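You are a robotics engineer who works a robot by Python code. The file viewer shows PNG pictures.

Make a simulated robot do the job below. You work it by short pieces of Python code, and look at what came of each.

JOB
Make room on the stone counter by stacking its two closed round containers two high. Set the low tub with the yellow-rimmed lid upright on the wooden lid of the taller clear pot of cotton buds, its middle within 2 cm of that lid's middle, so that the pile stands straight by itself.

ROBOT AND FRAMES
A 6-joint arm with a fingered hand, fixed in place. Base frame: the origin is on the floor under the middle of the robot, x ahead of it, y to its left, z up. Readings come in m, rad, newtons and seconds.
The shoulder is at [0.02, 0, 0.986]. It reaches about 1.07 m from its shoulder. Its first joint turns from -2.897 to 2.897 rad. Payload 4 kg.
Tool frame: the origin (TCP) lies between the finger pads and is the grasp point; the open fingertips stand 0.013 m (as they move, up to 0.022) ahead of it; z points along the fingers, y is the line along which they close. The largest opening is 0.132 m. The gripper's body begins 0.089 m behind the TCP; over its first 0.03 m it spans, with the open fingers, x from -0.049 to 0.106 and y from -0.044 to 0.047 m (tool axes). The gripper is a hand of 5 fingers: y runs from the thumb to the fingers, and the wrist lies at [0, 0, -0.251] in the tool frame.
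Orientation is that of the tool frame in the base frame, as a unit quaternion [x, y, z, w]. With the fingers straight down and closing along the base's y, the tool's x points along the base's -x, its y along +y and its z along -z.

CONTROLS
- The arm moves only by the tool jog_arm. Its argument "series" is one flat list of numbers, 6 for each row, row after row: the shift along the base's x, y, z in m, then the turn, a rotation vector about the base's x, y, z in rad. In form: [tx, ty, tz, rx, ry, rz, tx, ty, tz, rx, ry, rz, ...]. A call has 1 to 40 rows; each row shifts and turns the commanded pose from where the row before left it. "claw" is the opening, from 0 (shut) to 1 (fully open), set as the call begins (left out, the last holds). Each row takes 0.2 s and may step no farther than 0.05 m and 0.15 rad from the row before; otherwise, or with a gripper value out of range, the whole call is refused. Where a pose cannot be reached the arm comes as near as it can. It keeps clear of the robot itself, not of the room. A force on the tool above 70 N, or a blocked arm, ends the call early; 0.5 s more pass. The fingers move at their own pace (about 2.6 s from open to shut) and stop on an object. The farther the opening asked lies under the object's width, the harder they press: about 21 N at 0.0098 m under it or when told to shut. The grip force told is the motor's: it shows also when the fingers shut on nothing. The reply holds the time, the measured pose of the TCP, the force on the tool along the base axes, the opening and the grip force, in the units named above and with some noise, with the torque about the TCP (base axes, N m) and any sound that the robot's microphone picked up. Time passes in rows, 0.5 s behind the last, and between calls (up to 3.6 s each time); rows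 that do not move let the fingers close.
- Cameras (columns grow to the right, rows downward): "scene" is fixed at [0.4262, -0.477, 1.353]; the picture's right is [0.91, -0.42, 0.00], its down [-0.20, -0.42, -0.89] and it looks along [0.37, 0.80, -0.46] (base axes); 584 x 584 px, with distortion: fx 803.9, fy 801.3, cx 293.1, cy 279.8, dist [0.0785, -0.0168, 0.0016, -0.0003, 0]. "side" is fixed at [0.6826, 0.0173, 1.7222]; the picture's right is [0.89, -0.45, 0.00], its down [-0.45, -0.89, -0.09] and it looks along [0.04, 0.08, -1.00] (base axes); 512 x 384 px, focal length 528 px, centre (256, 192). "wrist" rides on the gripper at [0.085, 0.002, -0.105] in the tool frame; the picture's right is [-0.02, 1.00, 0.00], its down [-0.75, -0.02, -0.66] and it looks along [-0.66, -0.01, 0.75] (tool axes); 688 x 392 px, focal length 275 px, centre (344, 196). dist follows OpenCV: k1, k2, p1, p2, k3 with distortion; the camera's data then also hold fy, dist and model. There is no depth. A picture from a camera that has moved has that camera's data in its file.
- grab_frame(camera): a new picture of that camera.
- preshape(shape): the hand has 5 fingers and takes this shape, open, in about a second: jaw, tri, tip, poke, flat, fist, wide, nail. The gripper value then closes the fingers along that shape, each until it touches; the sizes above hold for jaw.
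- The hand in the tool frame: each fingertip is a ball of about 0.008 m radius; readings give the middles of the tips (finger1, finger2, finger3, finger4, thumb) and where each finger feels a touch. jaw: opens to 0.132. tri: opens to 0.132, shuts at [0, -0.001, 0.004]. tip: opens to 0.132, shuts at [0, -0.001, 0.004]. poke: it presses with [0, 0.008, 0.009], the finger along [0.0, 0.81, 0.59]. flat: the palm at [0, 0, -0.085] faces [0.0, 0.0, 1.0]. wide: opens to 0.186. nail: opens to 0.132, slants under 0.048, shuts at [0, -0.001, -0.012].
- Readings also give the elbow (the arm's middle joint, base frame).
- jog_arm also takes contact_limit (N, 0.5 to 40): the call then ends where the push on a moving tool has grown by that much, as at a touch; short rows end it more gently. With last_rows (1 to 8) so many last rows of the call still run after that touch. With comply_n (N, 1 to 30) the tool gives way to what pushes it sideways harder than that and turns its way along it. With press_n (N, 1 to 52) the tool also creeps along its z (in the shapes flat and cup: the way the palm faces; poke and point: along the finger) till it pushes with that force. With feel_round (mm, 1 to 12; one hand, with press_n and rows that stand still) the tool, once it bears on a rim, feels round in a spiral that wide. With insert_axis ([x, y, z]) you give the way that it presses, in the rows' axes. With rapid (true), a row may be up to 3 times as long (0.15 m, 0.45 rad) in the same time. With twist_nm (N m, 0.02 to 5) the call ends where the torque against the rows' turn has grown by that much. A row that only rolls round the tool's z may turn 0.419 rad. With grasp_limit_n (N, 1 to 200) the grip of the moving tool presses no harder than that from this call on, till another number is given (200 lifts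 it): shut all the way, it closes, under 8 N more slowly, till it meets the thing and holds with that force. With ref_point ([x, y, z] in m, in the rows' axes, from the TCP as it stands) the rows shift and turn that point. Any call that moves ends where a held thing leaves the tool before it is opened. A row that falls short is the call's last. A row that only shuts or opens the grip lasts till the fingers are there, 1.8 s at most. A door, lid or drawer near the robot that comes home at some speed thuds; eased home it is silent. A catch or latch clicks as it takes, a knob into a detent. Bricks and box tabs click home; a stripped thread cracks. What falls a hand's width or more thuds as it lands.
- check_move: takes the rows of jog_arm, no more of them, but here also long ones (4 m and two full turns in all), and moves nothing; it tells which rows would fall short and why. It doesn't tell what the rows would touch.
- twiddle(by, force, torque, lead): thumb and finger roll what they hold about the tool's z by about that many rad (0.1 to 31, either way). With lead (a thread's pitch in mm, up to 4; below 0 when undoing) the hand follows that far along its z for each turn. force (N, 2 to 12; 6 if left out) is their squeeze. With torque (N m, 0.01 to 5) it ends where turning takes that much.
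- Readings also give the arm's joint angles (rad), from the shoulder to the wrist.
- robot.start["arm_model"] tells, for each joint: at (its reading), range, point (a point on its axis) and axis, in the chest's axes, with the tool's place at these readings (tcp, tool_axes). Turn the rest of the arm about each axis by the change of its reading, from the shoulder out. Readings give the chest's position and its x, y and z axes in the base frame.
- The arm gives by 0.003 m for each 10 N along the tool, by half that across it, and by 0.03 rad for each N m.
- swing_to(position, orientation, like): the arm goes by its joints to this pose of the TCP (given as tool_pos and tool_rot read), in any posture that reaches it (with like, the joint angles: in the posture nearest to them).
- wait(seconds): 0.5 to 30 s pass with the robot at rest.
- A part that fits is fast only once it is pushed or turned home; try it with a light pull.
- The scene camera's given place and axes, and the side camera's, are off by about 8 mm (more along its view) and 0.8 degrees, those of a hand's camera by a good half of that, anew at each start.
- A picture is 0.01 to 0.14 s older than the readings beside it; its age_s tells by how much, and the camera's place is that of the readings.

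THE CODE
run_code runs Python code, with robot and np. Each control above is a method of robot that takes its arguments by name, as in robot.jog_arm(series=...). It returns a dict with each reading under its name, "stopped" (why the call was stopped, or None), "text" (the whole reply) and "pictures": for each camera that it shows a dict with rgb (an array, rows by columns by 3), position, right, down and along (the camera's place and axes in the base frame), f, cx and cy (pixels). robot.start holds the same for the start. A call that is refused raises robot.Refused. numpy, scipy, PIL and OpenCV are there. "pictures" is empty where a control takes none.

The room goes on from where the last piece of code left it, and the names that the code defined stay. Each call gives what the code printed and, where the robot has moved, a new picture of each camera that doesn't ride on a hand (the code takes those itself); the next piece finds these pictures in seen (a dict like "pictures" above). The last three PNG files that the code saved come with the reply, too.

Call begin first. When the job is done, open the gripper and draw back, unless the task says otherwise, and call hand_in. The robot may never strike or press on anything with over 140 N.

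Request:
begin()

```text
The code runs in /workdir/runs/start0.
t: 0.0
tool_pos: [0.5399, 0.0805, 1.1291]
tool_rot: [-0.001, 1.0, 0.0, 0.0]
force: [-0.3, 0.2, 0.2]
torque: [0.01, -0.02, -0.02]
gripper_width: 0.132
grip_force: 0.0
shape: jaw
fingertips: [[0.035, 0.0744, 0.0048], [0.0116, 0.0747, 0.005], [-0.0122, 0.0739, 0.0045], [-0.0347, 0.0735, 0.0058], [-0.0004, -0.0754, 0.0035]]
joint angles: [-0.154, 0.284, 0.0, 1.482, 0.0, 1.374, -1.417]
elbow: [0.1852, 0.0245, 1.4083]
chest position: [-0.0005, -0.0011, 0.9861]
chest axes: [[1.0, 0.0, 0.0], [0.0, 1.0, 0.0], [0.0, 0.0, 1.0]]
at 0 s; pictures: scene, side
```

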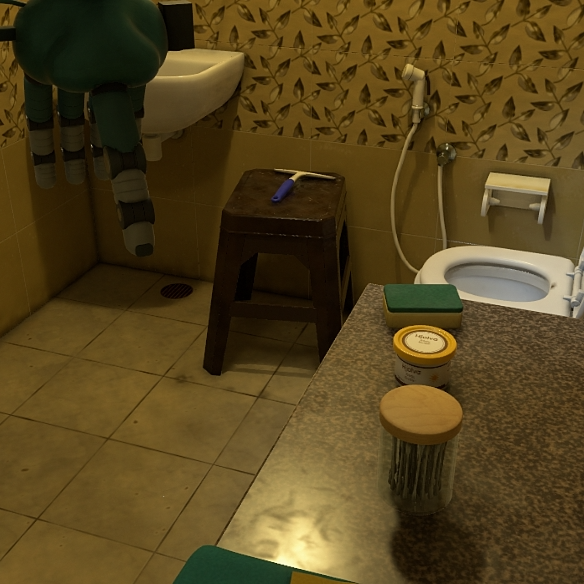

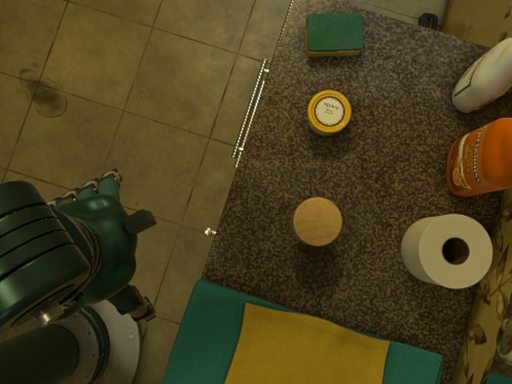

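```python
import numpy as np, cv2
from PIL import Image
print(robot.start.keys())
for k,v in robot.start.items():
    if k!='pictures': print(k, v)
for c,p in robot.start['pictures'].items():
    print(c,{k:v for k,v in p.items() if k!='rgb'})
P0=robot.start['pictures']
Image.fromarray(P0['scene']['rgb'][270:560,330:520]).resize((190*4,290*4),Image.LANCZOS).save('a.png')
Image.fromarray(P0['side']['rgb'][60:280,250:400]).resize((150*5,220*5),Image.LANCZOS).save('b.png')
w=robot.grab_frame(camera='wrist')
print(w.keys())
print({k:v for k,v in w['pictures']['wrist'].items() if k!='rgb'})
Image.fromarray(w['pictures']['wrist']['rgb']).save('c.png')
```

```text
dict_keys(['stopped', 'text', 't', 'tool_pos', 'tool_rot', 'force', 'torque', 'gripper_width', 'grip_force', 'shape', 'fingertips', 'joint angles', 'elbow', 'chest position', 'chest axes', 'pictures', 'arm_model'])
stopped None
text t: 0.0
tool_pos: [0.5399, 0.0805, 1.1291]
tool_rot: [-0.001, 1.0, 0.0, 0.0]
force: [-0.3, 0.2, 0.2]
torque: [0.01, -0.02, -0.02]
gripper_width: 0.132
grip_force: 0.0
shape: jaw
fingertips: [[0.035, 0.0744, 0.0048], [0.0116, 0.0747, 0.005], [-0.0122, 0.0739, 0.0045], [-0.0347, 0.0735, 0.0058], [-0.0004, -0.0754, 0.0035]]
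joint angles: [-0.154, 0.284, 0.0, 1.482, 0.0, 1.374, -1.417]
elbow: [0.1852, 0.0245, 1.4083]
chest position: [-0.0005, -0.0011, 0.9861]
chest axes: [[1.0, 0.0, 0.0], [0.0, 1.0, 0.0], [0.0, 0.0, 1.0]]
t 0.0
tool_pos [0.5399, 0.0805, 1.1291]
tool_rot [-0.001, 1.0, 0.0, 0.0]
force [-0.3, 0.2, 0.2]
torque [0.01, -0.02, -0.02]
gripper_width 0.132
grip_force 0.0
shape jaw
fingertips [[0.035, 0.0744, 0.0048], [0.0116, 0.0747, 0.005], [-0.0122, 0.0739, 0.0045], [-0.0347, 0.0735, 0.0058], [-0.0004, -0.0754, 0.0035]]
joint angles [-0.154, 0.284, 0.0, 1.482, 0.0, 1.374, -1.417]
elbow [0.1852, 0.0245, 1.4083]
chest position [-0.0005, -0.0011, 0.9861]
chest axes [[1.0, 0.0, 0.0], [0.0, 1.0, 0.0], [0.0, 0.0, 1.0]]
arm_model {'at': [-0.15272, 0.28536, 0.0, 1.48196, -0.00087, 1.3741, -1.41721], 'range': [[-2.86234, 2.86234], [-1.46608, 2.05949], [0.0, 0.0], [0.03491, 2.56563], [-1.46608, 1.46608], [-2.00713, 2.00713], [-3.00197, 3.00197]], 'point': [[0.02, 0.0, -0.1761], [0.02, 0.0, 0.0], [0.0579, 0.0058, 0.1309], [0.1848, 0.0254, 0.425], [0.4574, 0.0673, 0.4112], [0.5389, 0.0799, 0.3948], [0.5389, 0.0799, 0.3248]], 'axis': [[0.0, 0.0, -1.0], [-0.1521, 0.9884, 0.0], [0.0, 0.0, 0.0], [-0.1521, 0.9884, 0.0], [-0.193, -0.0297, -0.9808], [-0.1529, 0.9882, 0.0002], [0.0001, 0.0002, -1.0]], 'slides': [False, False, False, False, False, False, False], 'tcp': [0.5389, 0.08, 0.1434], 'tool_axes': [[-1.0, 0.0, -0.0001], [0.0, 1.0, 0.0002], [0.0001, 0.0002, -1.0]]}
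scene {'position': array([ 0.4262, -0.477 ,  1.353 ]), 'right': array([ 0.9069, -0.4213,  0.    ]), 'down': array([-0.1952, -0.4201, -0.8862]), 'along': array([ 0.3734,  0.8038, -0.4632]), 'f': 803.9, 'cx': 293.1, 'cy': 279.8, 'fy': 801.3, 'dist': array([ 0.0785, -0.0168,  0.0016, -0.0003,  0.    ]), 'model': 'radial', 'age_s': 0.092}
wrist {'position': array([0.4545, 0.0793, 1.2326]), 'right': array([ 1.990e-02,  9.998e-01, -6.000e-04]), 'down': array([ 0.7518, -0.0146,  0.6592]), 'along': array([ 0.6591, -0.0136, -0.7519]), 'f': 274.8, 'cx': 344.0, 'cy': 196.0, 'age_s': 0.026}
side {'position': array([0.6826, 0.0173, 1.7222]), 'right': array([ 0.8906, -0.4547,  0.    ]), 'down': array([-0.4529, -0.8871, -0.0895]), 'along': array([ 0.0407,  0.0797, -0.996 ]), 'f': 527.5, 'cx': 256.0, 'cy': 192.0, 'age_s': 0.097}
dict_keys(['stopped', 'text', 'taken', 'pictures'])
{'position': array([0.4545, 0.0793, 1.2326]), 'right': array([ 1.990e-02,  9.998e-01, -6.000e-04]), 'down': array([ 0.7518, -0.0146,  0.6592]), 'along': array([ 0.6591, -0.0136, -0.7519]), 'f': 274.8, 'cx': 344.0, 'cy': 196.0, 'age_s': 0.026}
at 0 s; pictures: a.png, b.png, c.png
```

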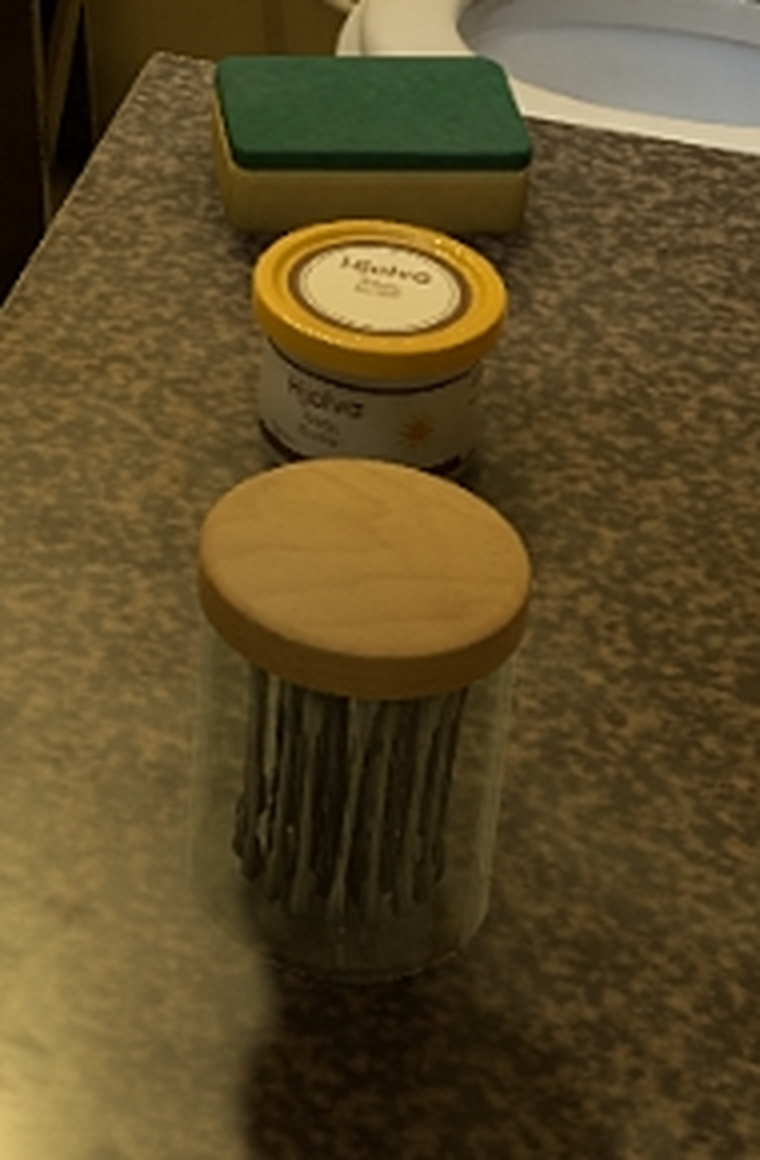

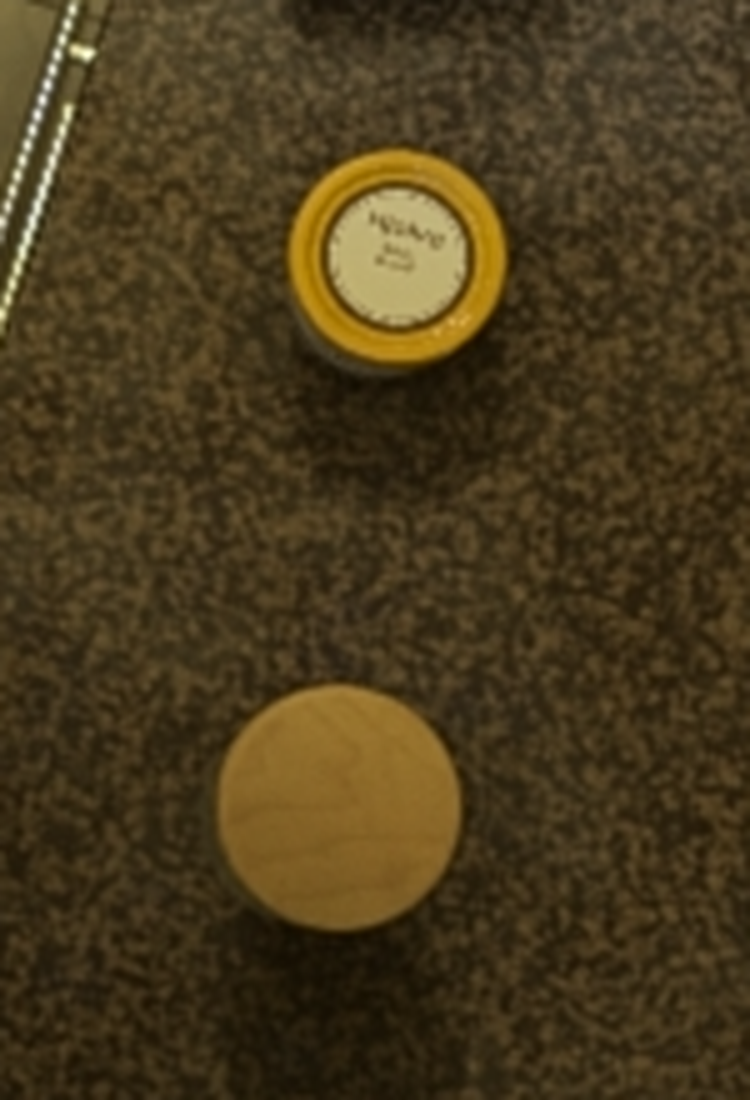

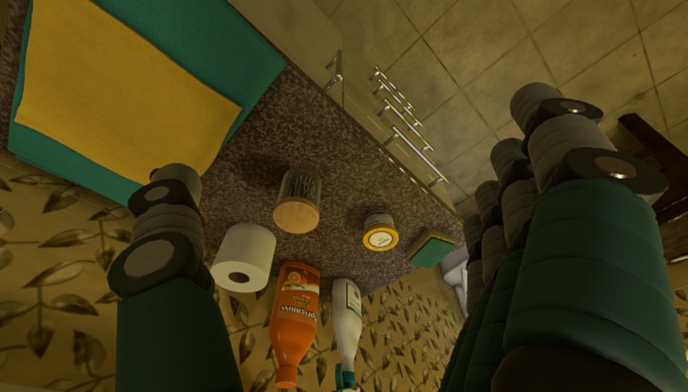

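```python
from scipy.spatial.transform import Rotation as R
from scipy.optimize import least_squares
def ray(p,u,v):
    fy=p.get('fy',p['f'])
    if 'dist' in p:
        K=np.array([[p['f'],0,p['cx']],[0,fy,p['cy']],[0,0,1]])
        x,y=cv2.undistortPoints(np.array([[[u,v]]],float),K,np.array(p['dist'],float))[0,0]
    else: x,y=(u-p['cx'])/p['f'],(v-p['cy'])/fy
    d=x*np.array(p['right'])+y*np.array(p['down'])+np.array(p['along'])
    return np.array(p['position']),d/np.linalg.norm(d)
def proj(p,X):
    X=np.atleast_2d(X)-p['position']
    x=X@p['right']/(X@p['along']); y=X@p['down']/(X@p['along'])
    if 'dist' in p:
        k1,k2,p1,p2,k3=p['dist']; r2=x*x+y*y; s=1+k1*r2+k2*r2**2+k3*r2**3
        x,y=x*s+2*p1*x*y+p2*(r2+2*x*x), y*s+p1*(r2+2*y*y)+2*p2*x*y
    return np.stack([p['cx']+p['f']*x,p['cy']+p.get('fy',p['f'])*y],-1)
def tri(rs):
    A=np.zeros((3,3));b=np.zeros(3)
    for o,d in rs:
        M=np.eye(3)-np.outer(d,d);A+=M;b+=M@o
    X=np.linalg.solve(A,b)
    return X,[np.linalg.norm(np.cross(X-o,d)) for o,d in rs]
def onz(p,u,v,z):
    o,d=ray(p,u,v); return o+d*(z-o[2])/d[2]
W0=w['pictures']['wrist']
sc,sd=P0['scene'],P0['side']
tub=[ray(sc,330+381/4,270+286/4),ray(sd,250+399/5,60+255/5),ray(W0,380,239)]
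pot=[ray(sc,330+365/4,270+558/4),ray(sd,250+341/5,60+807/5),ray(W0,296,217)]
for n,r in(('tub',tub),('pot',pot)):
    print(n,tri(r),tri(r[:2]),tri([r[0],r[2]]),tri(r[1:]))
T=tri(tub)[0];Pp=tri(pot)[0]
print('tub d',218/5/527.5*((T-sd['position'])@sd['along']),255/4/803.9*((T-sc['position'])@sc['along']))
print('pot d',243/5/527.5*((Pp-sd['position'])@sd['along']),331/4/803.9*((Pp-sc['position'])@sc['along']))
# counter corner
print(tri([ray(sc,369,283),ray(sd,293,-5)]))
for z in [0.8,0.82,0.84,0.86,0.88,0.9]:
    print(z,proj(sc,[T[0],T[1],z]),proj(sc,[Pp[0],Pp[1],z]))
```

```text
tub (array([0.88038566, 0.14605138, 0.87986245]), [np.float64(0.0036008497227210967), np.float64(0.0039022066991358443), np.float64(0.004204524967267107)]) (array([0.88187641, 0.1495173 , 0.87848557]), [np.float64(0.0027923965324975074), np.float64(0.00279239653249766)]) (array([0.87212396, 0.14098957, 0.88537696]), [np.float64(0.00035754176419324255), np.float64(0.0003575417641933054)]) (array([0.88527508, 0.14581185, 0.8743429 ]), [np.float64(0.002918115170597503), np.float64(0.002918115170597441)])
pot (array([ 0.77483298, -0.00221085,  0.92048438]), [np.float64(0.00326309997231311), np.float64(0.004303722772999208), np.float64(0.0037592891620392274)]) (array([7.76470539e-01, 1.87652479e-04, 9.19864687e-01]), [np.float64(0.0031174066739312273), np.float64(0.003117406673931267)]) (array([ 0.76912555, -0.0040205 ,  0.9241692 ]), [np.float64(0.0007546170429952066), np.float64(0.0007546170429952694)]) (array([ 0.77915984, -0.00414114,  0.91397129]), [np.float64(0.002677864277204583), np.float64(0.002677864277204598)])
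tub d 0.07085760940278207 0.0705428314603655
pot d 0.0737713564030092 0.07330629985763122
(array([0.93296925, 0.36601795, 0.83688502]), [np.float64(9.339843834280913e-05), np.float64(9.339843834262166e-05)])
0.8 [[423.26041034 401.15362475]] [[415.75390745 514.25175778]]
0.82 [[424.52301599 386.78211317]] [[417.14912492 498.02598584]]
0.84 [[425.81675946 372.13474084]] [[418.58326695 481.43998424]]
0.86 [[427.14301724 357.20126222]] [[420.05835263 464.47894964]]
0.88 [[428.50324593 341.97081655]] [[421.57654796 447.12704052]]
0.9 [[429.89898729 326.43188209]] [[423.14017819 429.36727951]]
at 0 s; pictures: none, as the robot has not moved
```

```python
r=robot.preshape(shape='tri'); print(r['text'])
cur=r
def Rof(r): return R.from_quat(r['tool_rot'])
Rdown=R.from_quat([0,1,0,0])
def ori(lean,yaw):
    return R.from_euler('z',yaw,degrees=True)*R.from_euler('y',-lean,degrees=True)*Rdown
print(ori(30,10).as_matrix())
for lean in [0,10,20,25,30,35,40,50]:
  for yaw in [10,30]:
    Rt=ori(lean,yaw); p=np.array([0.88,0.146,0.86])
    rows=list(p+[0,0,0.12]-np.array(cur['tool_pos']))+list((Rt*Rof(cur).inv()).as_rotvec())+[0,0,-0.12,0,0,0]
    c=robot.check_move(series=[float(x) for x in rows])
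    print(lean,yaw,c['text'])
Image.fromarray(robot.grab_frame(camera='wrist')['pictures']['wrist']['rgb']).save('c.png')
```

```text
t: 0.9
tool_pos: [0.5399, 0.0805, 1.1291]
tool_rot: [-0.001, 1.0, 0.0, 0.0]
force: [-0.6, 0.6, 1.2]
torque: [-0.01, 0.01, -0.01]
gripper_width: 0.1321
grip_force: 0.1
shape: tri
fingertips: [[0.035, 0.0993, -0.0102], [0.0116, 0.0747, 0.005], [-0.0122, 0.0739, 0.0045], [-0.035, 0.0996, -0.0096], [-0.0004, -0.0754, 0.0035]]
joint angles: [-0.152, 0.284, 0.0, 1.482, -0.002, 1.374, -1.417]
elbow: [0.1852, 0.0245, 1.4083]
chest position: [-0.0005, -0.0011, 0.9861]
chest axes: [[1.0, 0.0, 0.0], [0.0, 1.0, 0.0], [0.0, 0.0, 1.0]]
[[-0.85286853 -0.17364818  0.49240388]
 [-0.15038373  0.98480775  0.08682409]
 [-0.5         0.         -0.8660254 ]]
0 10 would fall short: row 1, 2 (row 1: the arm is stretched; short by 0.118 m and 0.052 rad; no clear posture reaches the last pose from here; it does with the tool turned by [0.087, -0.524, 0.0] rad about the base axes)
fingertips at the last pose, as now bent (base frame): [[0.827, 0.238, 0.87], [0.854, 0.216, 0.855], [0.878, 0.22, 0.855], [0.896, 0.25, 0.87], [0.892, 0.071, 0.857]]
0 30 would fall short: row 1, 2 (row 1: the arm is stretched; short by 0.117 m and 0.157 rad; no clear posture reaches the last pose from here)
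fingertips at the last pose, as now bent (base frame): [[0.799, 0.215, 0.87], [0.832, 0.204, 0.855], [0.853, 0.216, 0.855], [0.859, 0.25, 0.87], [0.917, 0.08, 0.857]]
10 10 would fall short: row 1, 2 (row 1: the arm is stretched; short by 0.071 m and 0.052 rad; no clear posture reaches the last pose from here; it does with the tool turned by [0.419, -0.297, 0.07] rad about the base axes)
fingertips at the last pose, as now bent (base frame): [[0.826, 0.238, 0.864], [0.855, 0.217, 0.853], [0.879, 0.221, 0.857], [0.894, 0.25, 0.876], [0.893, 0.071, 0.857]]
10 30 would fall short: row 1, 2 (row 1: the arm is stretched; short by 0.107 m and 0.157 rad; no clear posture reaches the last pose from here; it does with the tool turned by [0.262, -0.454, 0.0] rad about the base axes)
fingertips at the last pose, as now bent (base frame): [[0.798, 0.214, 0.864], [0.833, 0.204, 0.853], [0.853, 0.216, 0.857], [0.858, 0.248, 0.876], [0.917, 0.08, 0.857]]
20 10 every row is in reach
fingertips at the last pose, as now bent (base frame): [[0.826, 0.238, 0.857], [0.857, 0.217, 0.851], [0.879, 0.221, 0.859], [0.891, 0.249, 0.881], [0.893, 0.071, 0.857]]
20 30 would fall short: row 1, 2 (row 1: the arm is stretched; short by 0.036 m and 0.052 rad; another posture of the arm reaches the last pose)
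fingertips at the last pose, as now bent (base frame): [[0.798, 0.214, 0.857], [0.834, 0.205, 0.851], [0.853, 0.216, 0.859], [0.855, 0.247, 0.881], [0.918, 0.08, 0.857]]
25 10 every row is in reach
fingertips at the last pose, as now bent (base frame): [[0.826, 0.238, 0.854], [0.858, 0.217, 0.85], [0.879, 0.221, 0.86], [0.889, 0.249, 0.884], [0.893, 0.071, 0.857]]
25 30 every row is in reach
fingertips at the last pose, as now bent (base frame): [[0.798, 0.214, 0.854], [0.834, 0.205, 0.85], [0.853, 0.216, 0.86], [0.853, 0.246, 0.884], [0.918, 0.08, 0.857]]
30 10 every row is in reach
fingertips at the last pose, as now bent (base frame): [[0.827, 0.238, 0.851], [0.858, 0.217, 0.85], [0.879, 0.221, 0.862], [0.887, 0.248, 0.886], [0.894, 0.071, 0.857]]
30 30 every row is in reach
fingertips at the last pose, as now bent (base frame): [[0.799, 0.215, 0.851], [0.835, 0.206, 0.85], [0.853, 0.216, 0.862], [0.851, 0.245, 0.886], [0.918, 0.08, 0.857]]
35 10 every row is in reach
fingertips at the last pose, as now bent (base frame): [[0.828, 0.238, 0.848], [0.859, 0.217, 0.849], [0.879, 0.221, 0.863], [0.884, 0.248, 0.888], [0.894, 0.071, 0.857]]
35 30 every row is in reach
fingertips at the last pose, as now bent (base frame): [[0.799, 0.215, 0.848], [0.836, 0.206, 0.849], [0.853, 0.216, 0.863], [0.849, 0.244, 0.888], [0.918, 0.08, 0.857]]
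40 10 every row is in reach
fingertips at the last pose, as now bent (base frame): [[0.829, 0.238, 0.845], [0.86, 0.217, 0.848], [0.878, 0.221, 0.864], [0.882, 0.247, 0.89], [0.894, 0.071, 0.857]]
40 30 every row is in reach
fingertips at the last pose, as now bent (base frame): [[0.8, 0.216, 0.845], [0.837, 0.207, 0.848], [0.853, 0.216, 0.864], [0.847, 0.242, 0.89], [0.919, 0.081, 0.857]]
50 10 every row is in reach
fingertips at the last pose, as now bent (base frame): [[0.832, 0.239, 0.84], [0.862, 0.218, 0.848], [0.878, 0.22, 0.866], [0.876, 0.246, 0.893], [0.894, 0.071, 0.858]]
50 30 every row is in reach
fingertips at the last pose, as now bent (base frame): [[0.803, 0.217, 0.84], [0.839, 0.208, 0.848], [0.852, 0.215, 0.866], [0.842, 0.239, 0.893], [0.919, 0.081, 0.858]]
at 1 s; pictures: scene, side, c.png
```

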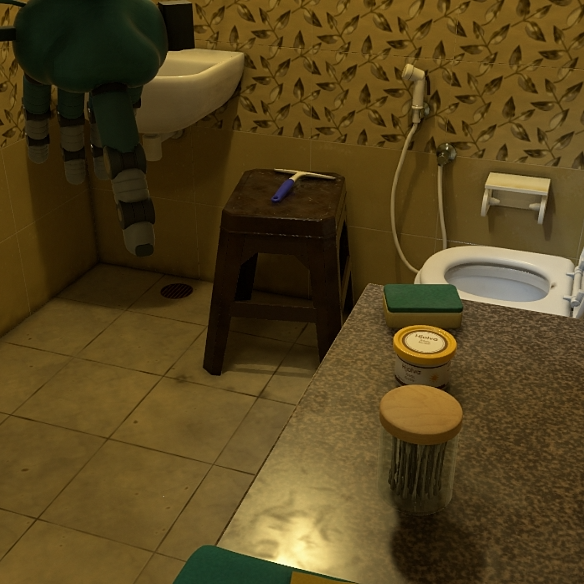

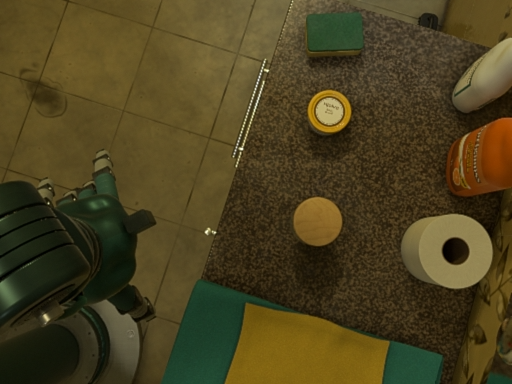

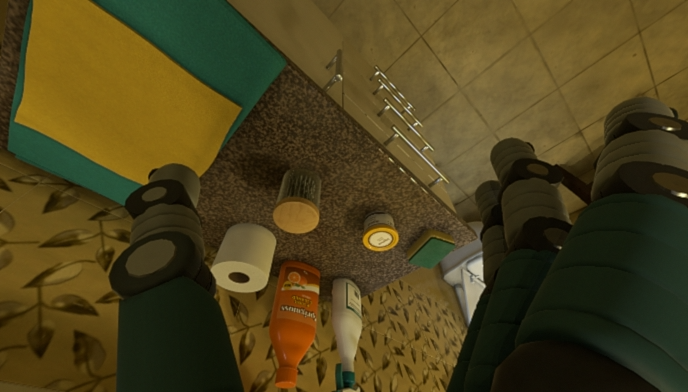

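```python
def goto(p,Rt=None,step=0.025,astep=0.08,hold=1,**kw):
    global cur
    p=np.array(p,float); d=p-np.array(cur['tool_pos'])
    rv=(Rt*Rof(cur).inv()).as_rotvec() if Rt is not None else np.zeros(3)
    n=int(max(1,np.ceil(np.linalg.norm(d)/step),np.ceil(np.linalg.norm(rv)/astep)))
    rows=[float(x) for x in list(d/n)+list(rv/n)]*n+[0.0]*6*hold
    c=robot.check_move(series=rows)
    if 'every row is in reach' not in c['text']:
        print('NOT MOVED',c['text']); return None
    cur=robot.jog_arm(series=rows,**kw)
    print('pos',cur['tool_pos'],'err',np.round(np.array(cur['tool_pos'])-p,4),'rot err',None if Rt is None else np.round((Rt*Rof(cur).inv()).as_rotvec(),3),'F',cur['force'],'stopped',cur['stopped'])
    return cur
views=[]
def snap(name=None):
    g=robot.grab_frame(camera='wrist')['pictures']['wrist']
    views.append((g,dict(cur)))
    if name: Image.fromarray(g['rgb']).resize((1376,784),Image.LANCZOS).save(name)
    return g
snap()
goto([0.70,0.08,1.04],ori(0,0)); snap('a.png')
goto([0.72,0.0,1.04],ori(5,25)); snap('b.png')
goto([0.76,0.16,1.03],ori(10,-25)); snap('c.png')
```

```text
pos [0.6983, 0.0778, 1.0391] err [-0.0017 -0.0022 -0.0009] rot err [ 0.     0.    -0.002] F [-0.1, 0.2, 0.1] stopped None
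pos [0.7201, 0.0008, 1.041] err [0.0001 0.0008 0.001 ] rot err [-0.002  0.004  0.002] F [0.8, -0.1, 0.0] stopped None
NOT MOVED would fall short: row 11 (row 11: the arm can't take that pose from this posture; short by 0.004 m and 0.017 rad; another posture of the arm reaches the last pose)
fingertips at the last pose, as now bent (base frame): [[0.77, 0.267, 1.034], [0.782, 0.232, 1.023], [0.803, 0.222, 1.027], [0.832, 0.238, 1.047], [0.728, 0.092, 1.027]]
at 5 s; pictures: scene, side, a.png, b.png, c.png
```

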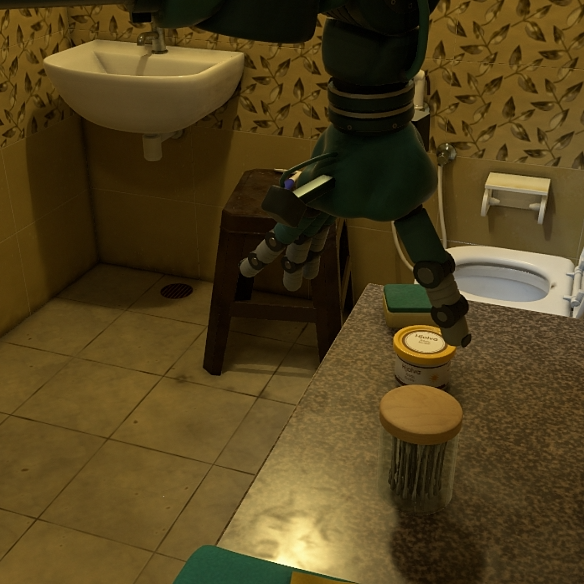

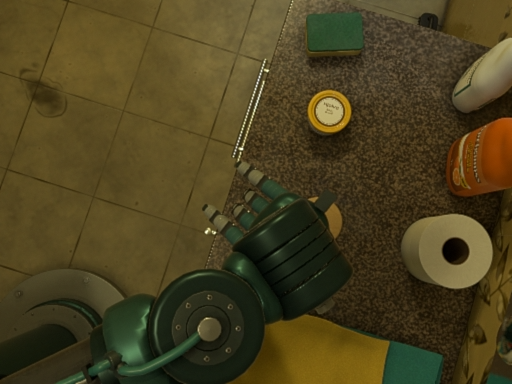

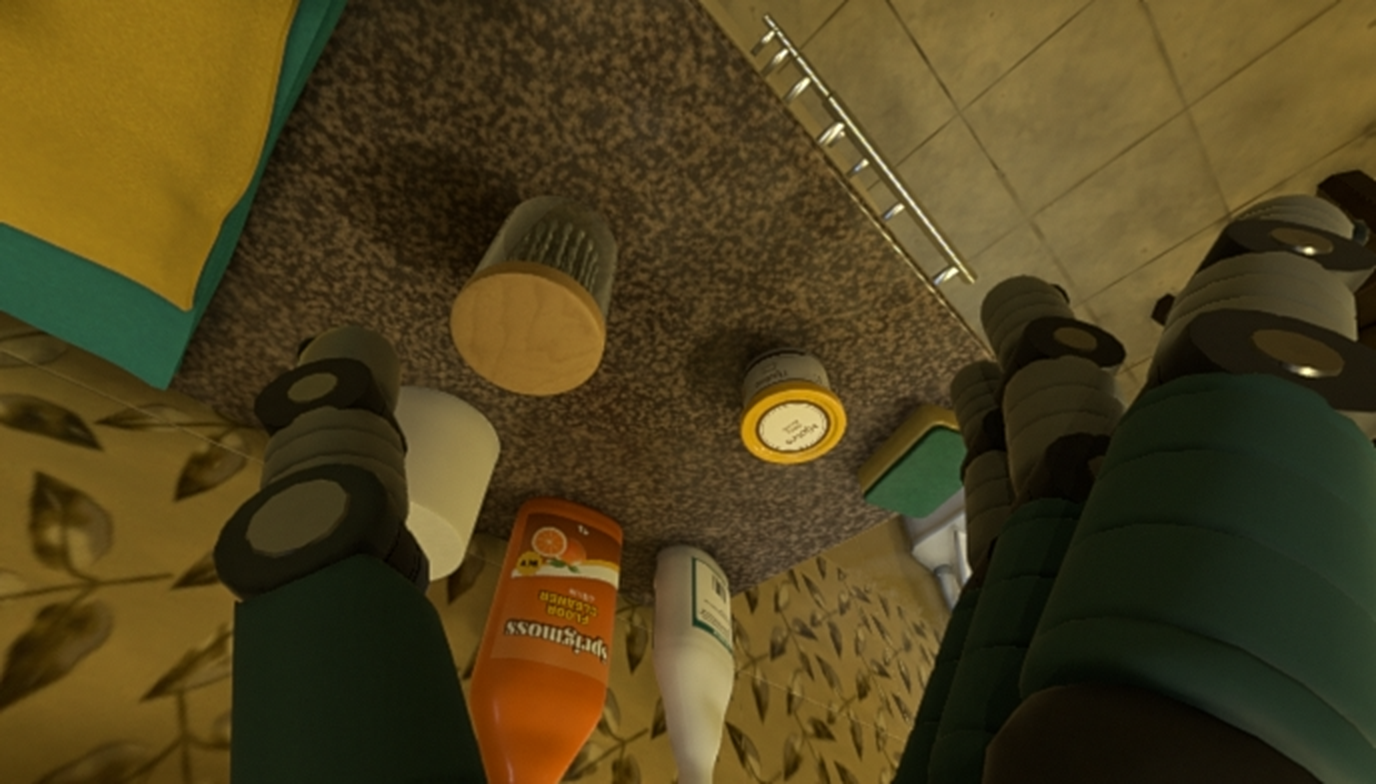

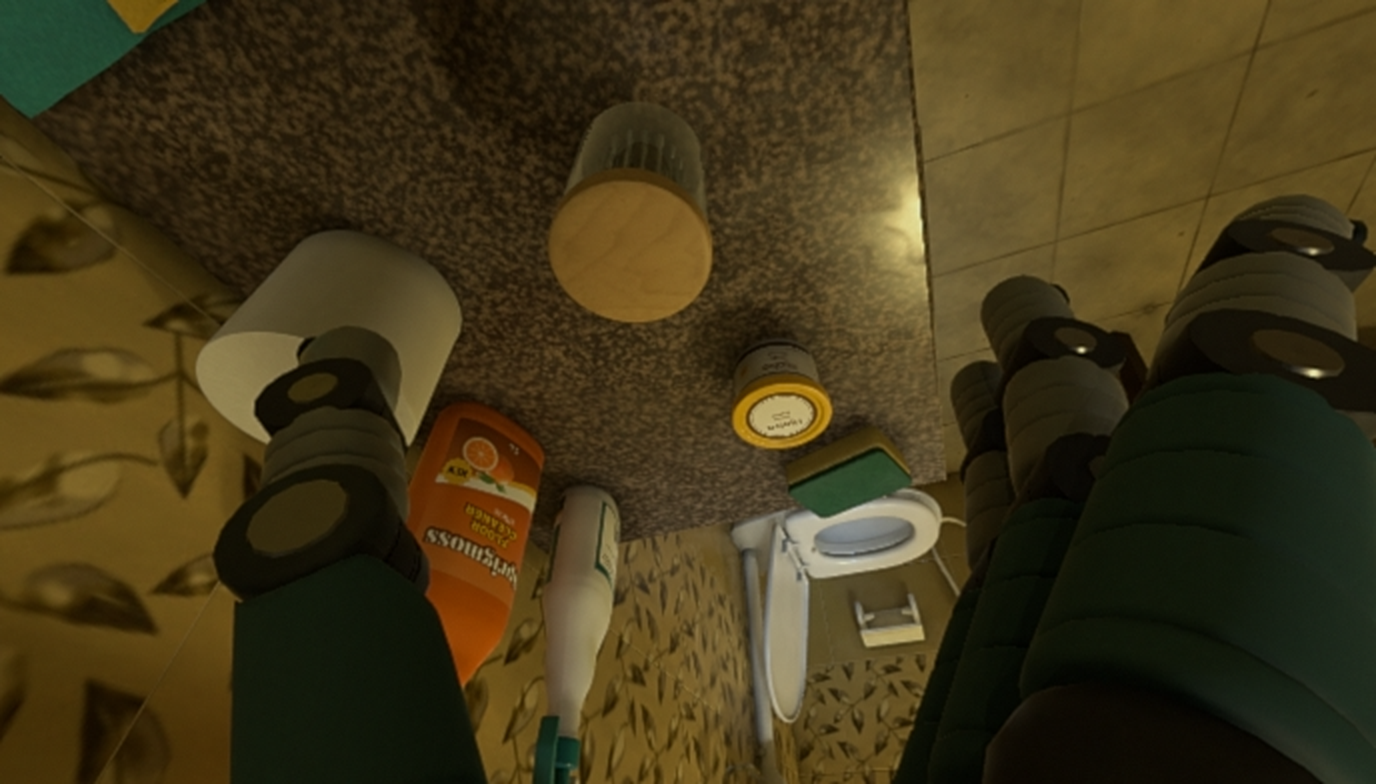

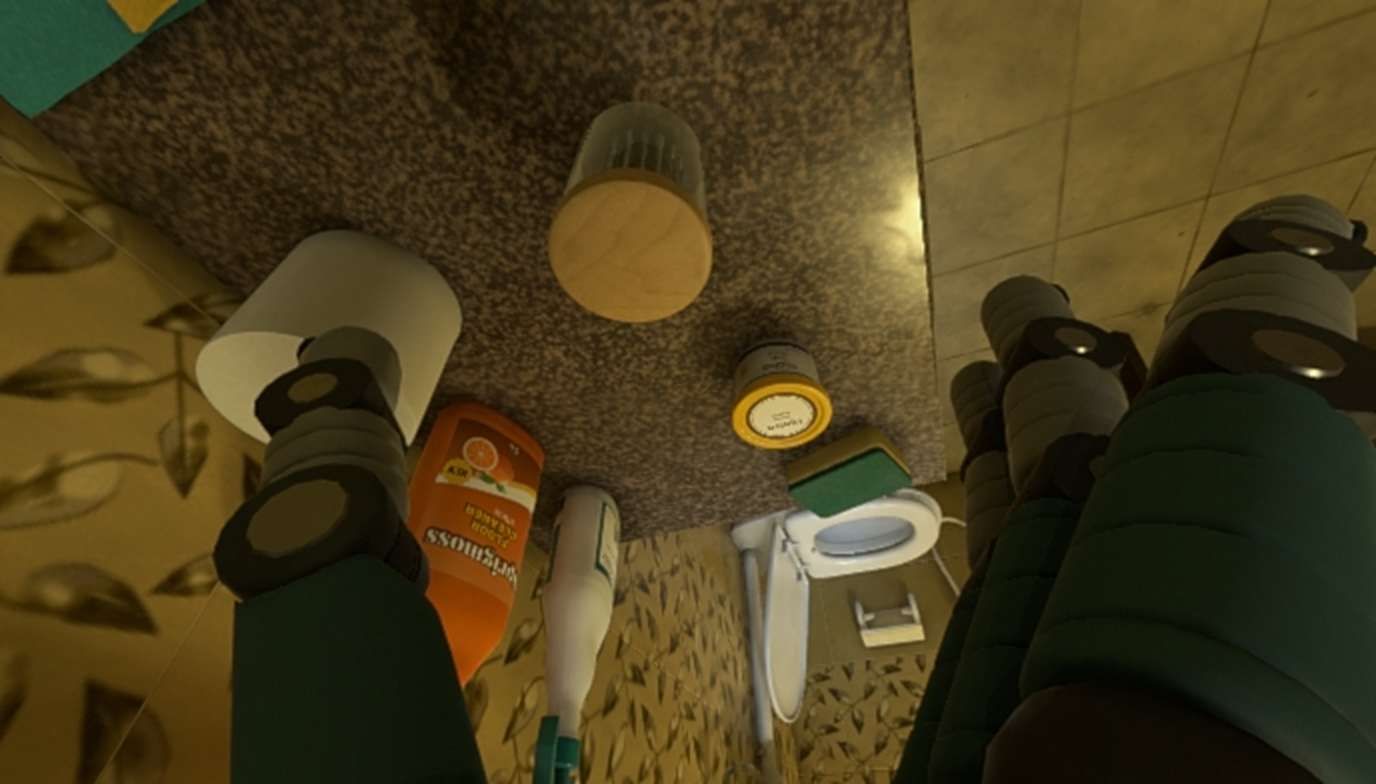

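```python
views.pop()
goto([0.72,0.15,1.03],ori(8,-25)); snap('a.png')
goto([0.76,0.125,1.0],ori(10,10)); snap('b.png')
Rg=ori(27,10); zg=Rg.as_matrix()[:,2]
goto(np.array([0.878,0.144,0.855])-0.11*zg,Rg); snap('c.png')
print(cur['text'])
```

```text
pos [0.7203, 0.152, 1.03] err [0.0003 0.002  0.    ] rot err [-0.001 -0.004  0.005] F [1.5, -0.7, 0.5] stopped None
pos [0.7617, 0.1246, 1.0] err [ 0.0017 -0.0004  0.    ] rot err [-0.002 -0.004 -0.005] F [-0.2, 0.4, -0.4] stopped None
pos [0.8283, 0.135, 0.9531] err [-0.0005 -0.0003  0.0001] rot err [-0.002  0.005 -0.001] F [0.3, -0.3, -0.6] stopped None
t: 11.0
tool_pos: [0.8283, 0.135, 0.9531]
tool_rot: [-0.085, 0.968, 0.021, 0.235]
force: [0.3, -0.3, -0.6]
torque: [0.02, 0.01, 0.01]
gripper_width: 0.1321
grip_force: 0.1
shape: tri
fingertips: [[0.0354, 0.1013, -0.0109], [0.0116, 0.0747, 0.005], [-0.0122, 0.0739, 0.0045], [-0.0348, 0.1015, -0.0109], [-0.0004, -0.0754, 0.0035]]
joint angles: [-0.164, 0.808, 0.0, 1.14, -0.007, 0.719, -1.574]
elbow: [0.3724, 0.0574, 1.2688]
joints allow a turn about the tool's z of: [4.538, -1.396]
chest position: [-0.0005, -0.0011, 0.9861]
chest axes: [[1.0, 0.0, 0.0], [0.0, 1.0, 0.0], [0.0, 0.0, 1.0]]
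at 11 s; pictures: scene, side, a.png, b.png, c.png
```

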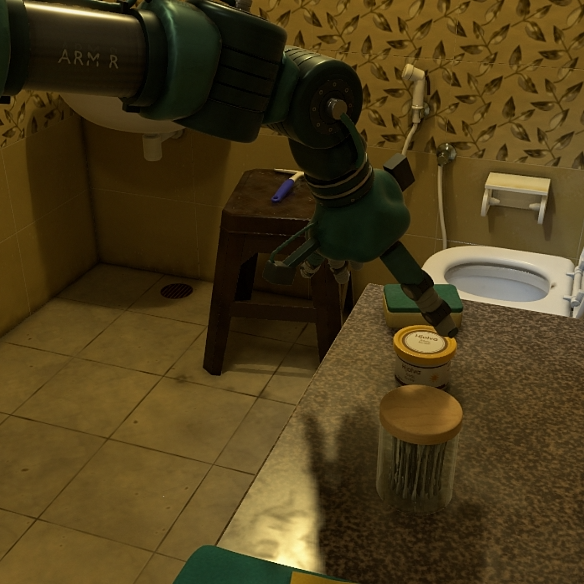

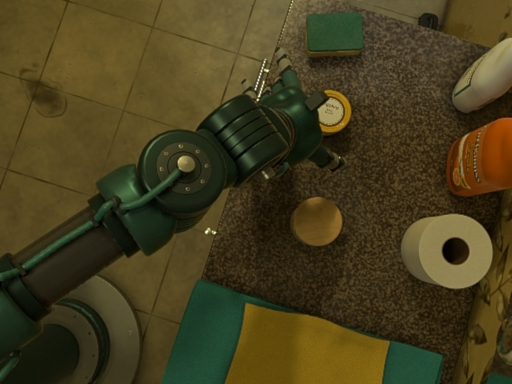

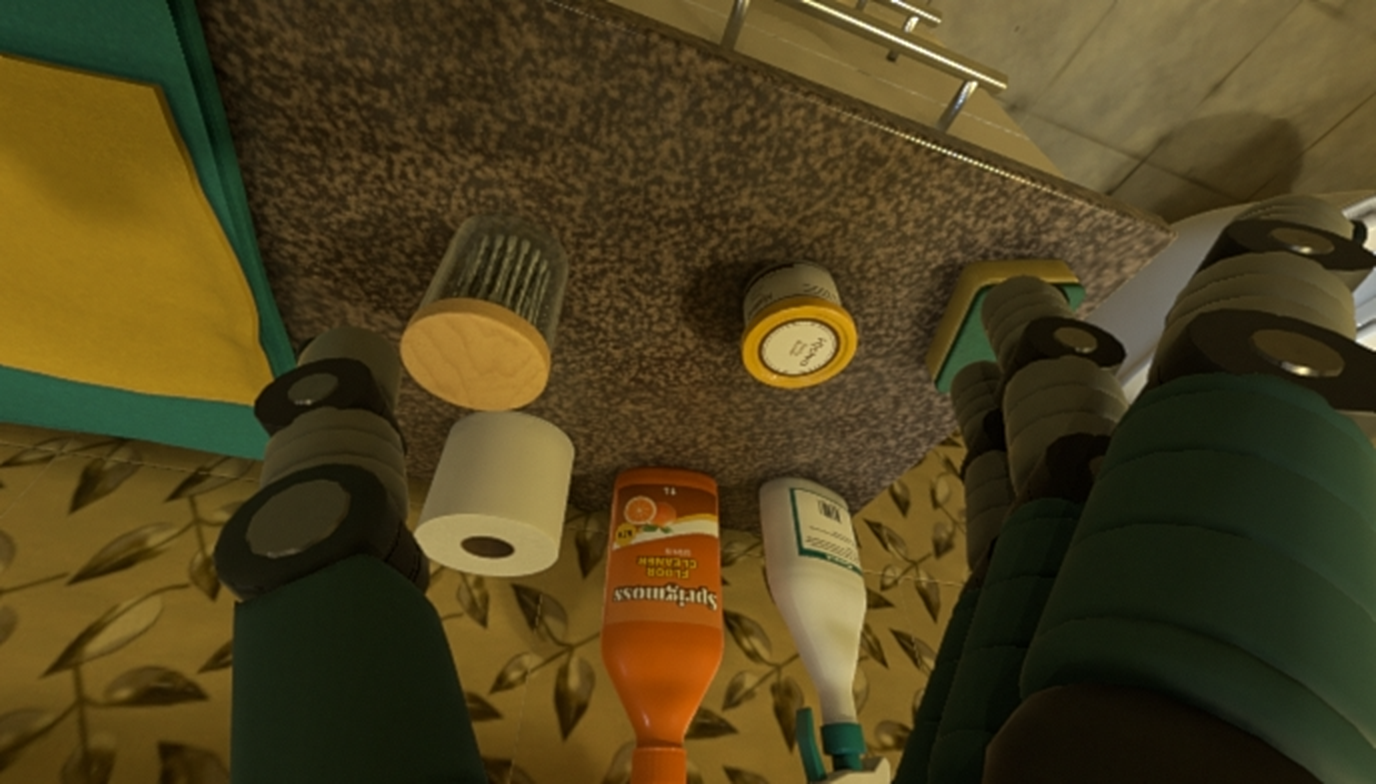

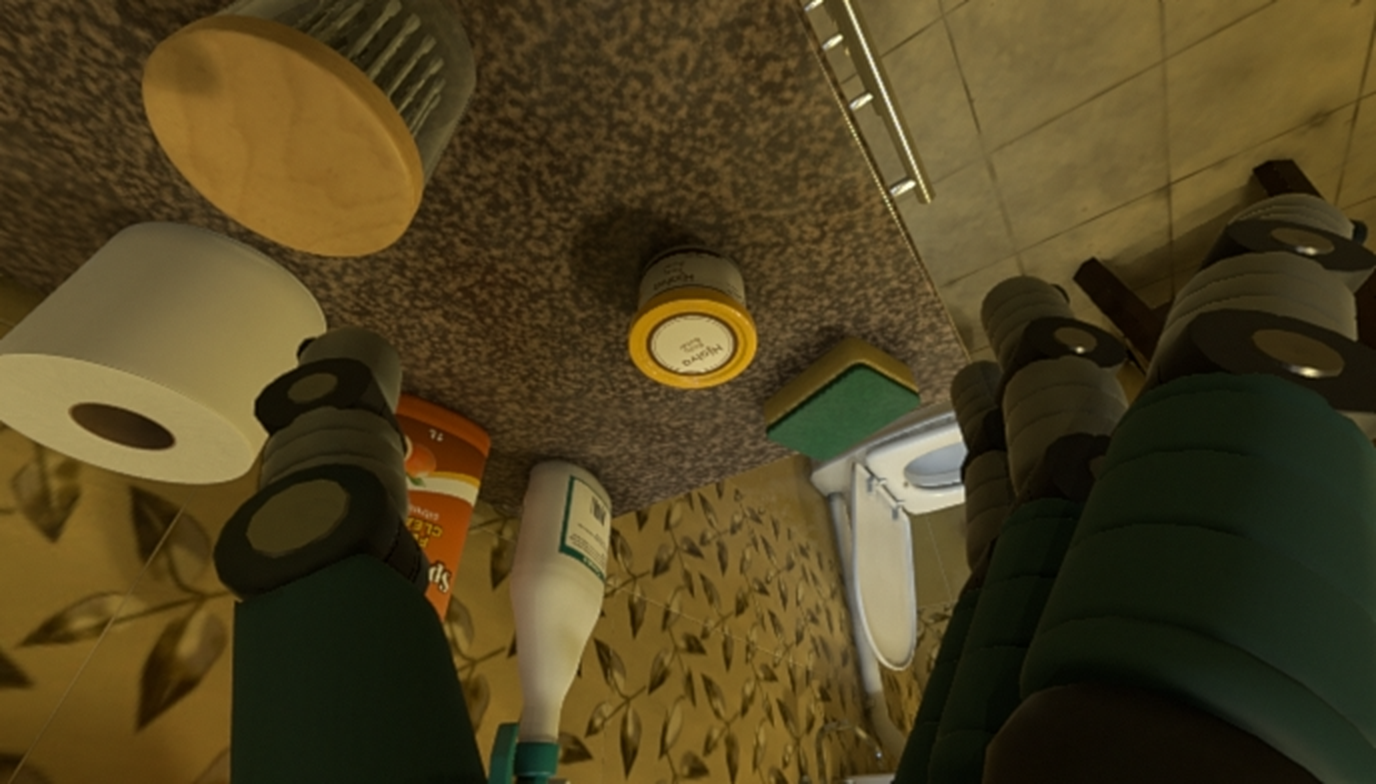

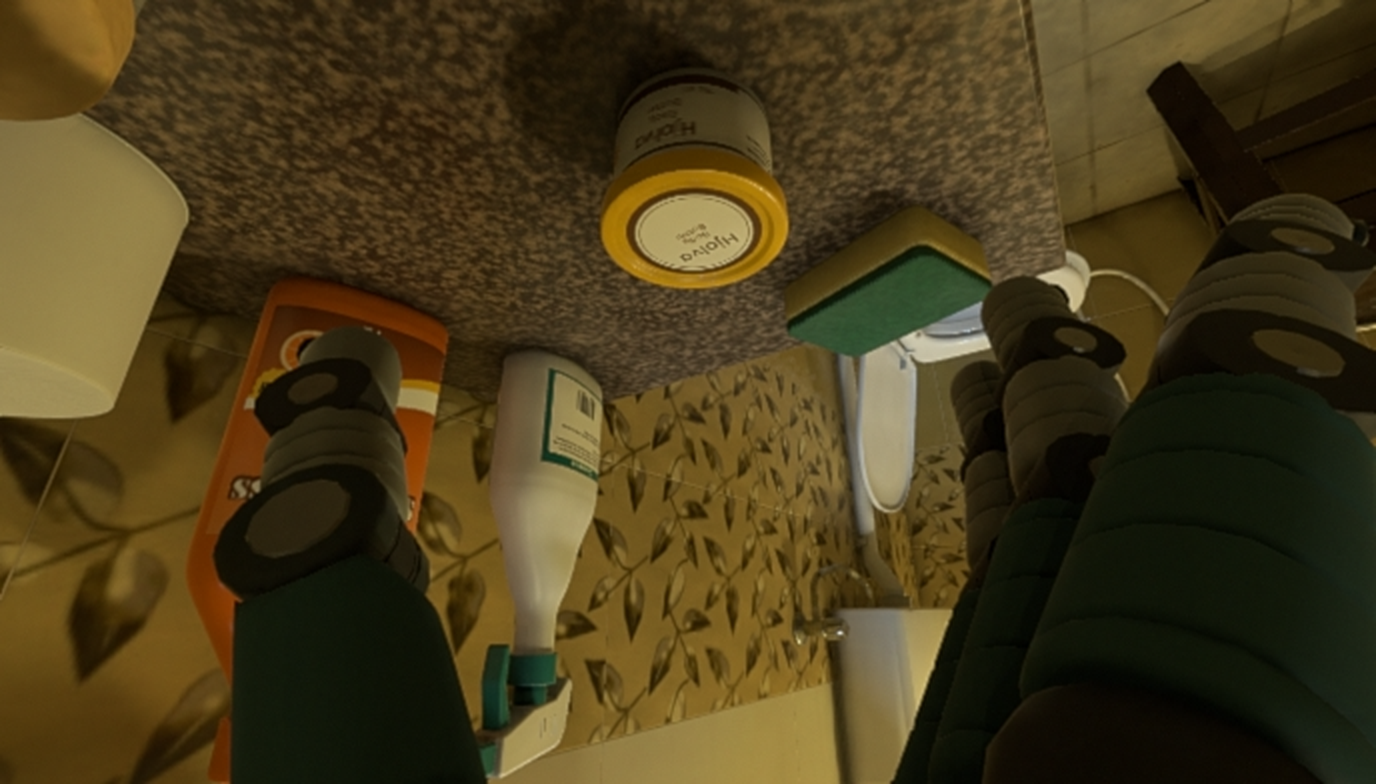

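```python
print(len(views))
# feature tracks
sift=cv2.SIFT_create(4000,contrastThreshold=0.01)
gs=[cv2.cvtColor(v[0]['rgb'],cv2.COLOR_RGB2GRAY) for v in views]
mask=np.full((392,688),255,np.uint8)
cv2.fillPoly(mask,[np.array([[100,392],[100,200],[150,155],[205,160],[220,290],[250,392]])],0)
cv2.fillPoly(mask,[np.array([[435,392],[470,175],[490,130],[560,130],[610,90],[688,90],[688,392]])],0)
fe=[sift.detectAndCompute(cv2.resize(g,None,fx=2,fy=2,interpolation=cv2.INTER_CUBIC),cv2.resize(mask,None,fx=2,fy=2)) for g in gs]
M=[]
bf=cv2.BFMatcher()
for i in range(len(views)):
  for j in range(i+1,len(views)):
    n=0
    for a,b in bf.knnMatch(fe[i][1],fe[j][1],k=2):
        if a.distance<0.72*b.distance:
            u=(np.array(fe[i][0][a.queryIdx].pt)+0.5)/2; v=(np.array(fe[j][0][a.trainIdx].pt)+0.5)/2
            X,e=tri([ray(views[i][0],*u),ray(views[j][0],*v)])
            dd=(X-views[i][0]['position'])@views[i][0]['along']
            if dd>0.1 and e[0]/dd<0.012: M.append((i,j,u,v,X)); n+=1
    print(i,j,n,end='; ')
def adj(g,q,dq=np.zeros(6)):
    A=np.stack([g['right'],g['down'],g['along']],1)
    A2=A@R.from_rotvec(q[3:6]+dq[3:6]).as_matrix()
    h=dict(g); h['position']=g['position']+A@(q[:3]+dq[:3]); h['right'],h['down'],h['along']=A2.T
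    return h
def rays(g,U):
    d=((U[:,0]-g['cx'])/g['f'])[:,None]*g['right']+((U[:,1]-g['cy'])/g['f'])[:,None]*g['down']+g['along']
    return d/np.linalg.norm(d,axis=1)[:,None]
pairs={}
for i,j,u,v,X in M: pairs.setdefault((i,j),[]).append(np.r_[u,v])
pairs={k:np.array(v) for k,v in pairs.items()}
nv=len(views)
def res(x):
    q=x[:6]; D=x[6:].reshape(nv,6)
    G=[adj(views[i][0],q,D[i]) for i in range(nv)]
    out=[]
    for (i,j),U in pairs.items():
        a=rays(G[i],U[:,:2]);b=rays(G[j],U[:,2:]);t=G[j]['position']-G[i]['position'];t/=np.linalg.norm(t)
        e=(np.cross(a,b)@t)/np.sqrt(np.linalg.norm(np.cross(t,a),axis=1)**2+np.linalg.norm(np.cross(t,b),axis=1)**2)*275/0.4
        out.append(np.sign(e)*np.sqrt(2*np.log1p(e*e/2)))
    out+= [q[:3]/0.004,q[3:]/0.007,(D[:,:3]/0.0005).ravel(),(D[:,3:]/0.002).ravel()]
    return np.concatenate(out)
s=least_squares(res,np.zeros(6+6*nv),x_scale=0.001)
q=s.x[:6];D=s.x[6:].reshape(nv,6)
print('\nq',q.round(4),'sd',np.sqrt(np.diag(np.linalg.inv(s.jac.T@s.jac)))[:6].round(4)); print(D.round(4)); print(np.sqrt(np.mean(res(s.x*0)**2)),np.sqrt(np.mean(s.fun**2)))
G=[adj(views[i][0],q,D[i]) for i in range(nv)]
XS=np.array([tri([ray(G[i],*u),ray(G[j],*v)])[0] for i,j,u,v,X in M])
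k=(XS[:,0]>0.7)&(XS[:,0]<1.0)&(abs(XS[:,2]-0.83)<0.02)&(XS[:,1]>-0.08)&(XS[:,1]<0.22)
print('counter z',k.sum(),np.percentile(XS[k,2],[10,25,50,75,90]))
lab=[(380,239),(793/2,426/2),(782/2,415/2),(799/2,348/2),(692/2,344/2),(694/2,231/2)]
print('tub label',tri([ray(G[i],*lab[i]) for i in range(nv)]),'\nraw',tri([ray(views[i][0],*lab[i]) for i in range(nv)]))
pl=[(296,217),(528/2,333/2),(630/2,250/2),(474/2,361/2)]
print('pot',tri([ray(G[i],*pl[i]) for i in range(4)]))
```

```text
6
0 1 648; 0 2 258; 0 3 251; 0 4 311; 0 5 117; 1 2 747; 1 3 881; 1 4 837; 1 5 246; 2 3 209; 2 4 319; 2 5 87; 3 4 766; 3 5 226; 4 5 833; 
q [-0.0012 -0.0002  0.011   0.0029  0.0036 -0.0054] sd [0.001  0.0017 0.0011 0.0021 0.0019 0.0026]
[[ 0.0003  0.0002 -0.0003  0.0011 -0.0005  0.0009]
 [-0.0003 -0.0006 -0.0005 -0.0009 -0.0008 -0.0006]
 [-0.     -0.0003  0.0007  0.0014 -0.0005 -0.001 ]
 [-0.0001  0.0001  0.0004 -0.001  -0.      0.0011]
 [-0.0004  0.0006 -0.0001 -0.0001  0.0017 -0.0005]
 [ 0.0004  0.     -0.     -0.0003  0.0003 -0.0004]]
1.5150117120812707 0.415325088613474
counter z 3261 [0.82067797 0.82137633 0.82186985 0.82240243 0.8231309 ]
tub label (array([0.88200754, 0.14392857, 0.87128425]), [np.float64(0.0010858895174605083), np.float64(0.00034246543237069087), np.float64(0.00041423266988141266), np.float64(0.0007329308765267076), np.float64(0.0001317983937049458), np.float64(0.0004362975347809483)]) 
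raw (array([0.88242855, 0.14506691, 0.8725964 ]), [np.float64(0.0036380228314598323), np.float64(0.0018992440658719856), np.float64(0.002052952083557226), np.float64(0.001623876985379401), np.float64(0.002055976251764356), np.float64(0.004170841088164421)])
pot (array([ 0.77569777, -0.00440651,  0.91223942]), [np.float64(0.0010199837574820124), np.float64(0.00041612502384688556), np.float64(0.0010093104208640583), np.float64(0.0001314264869087677)])
at 11 s; pictures: none, as the robot has not moved
```

```python
def circ(c,r,z,n=90):
    t=np.linspace(0,2*np.pi,n); return np.stack([c[0]+r*np.cos(t),c[1]+r*np.sin(t),np.full(n,z)],1)
def overlay(g,cs,box,s=5):
    x0,y0,x1,y1=box
    im=cv2.resize(g['rgb'][y0:y1,x0:x1],None,fx=s,fy=s,interpolation=cv2.INTER_CUBIC)
    im=(255*(im/255.)**0.7).astype(np.uint8)
    for C in cs:
        for u,v in proj(g,C): cv2.circle(im,(int((u-x0)*s),int((v-y0)*s)),1,(0,255,255),-1)
    return im
TC=np.array([0.882,0.144]);PC=np.array([0.7757,-0.0044]);ZC=0.822
tubc=[circ(TC,0.0355,0.872),circ(TC,0.0355,0.861),circ(TC,0.031,ZC)]
potc=[circ(PC,0.037,0.912),circ(PC,0.037,0.902),circ(PC,0.035,ZC)]
Image.fromarray(overlay(G[5],tubc,(280,20,420,160),6)).save('a.png')
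Image.fromarray(overlay(G[3],tubc+potc,(190,90,440,220),5)).save('b.png')
Image.fromarray(overlay(G[4],tubc+potc,(50,0,400,210),4)).save('c.png')
# sponge corners
for u in [(787,325),(922,243),(990,283),(855,355)]: print(onz(G[5],u[0]/2,u[1]/2,0.852).round(3))
for u in [(766,432),(860,362),(920,400),(822,462)]: print(onz(G[4],u[0]/2,u[1]/2,0.852).round(3))
```

```text
[0.98  0.215 0.852]
[0.898 0.25  0.852]
[0.923 0.302 0.852]
[1.011 0.271 0.852]
[0.983 0.216 0.852]
[0.9   0.253 0.852]
[0.93  0.308 0.852]
[1.015 0.27  0.852]
at 11 s; pictures: a.png, b.png, c.png
```

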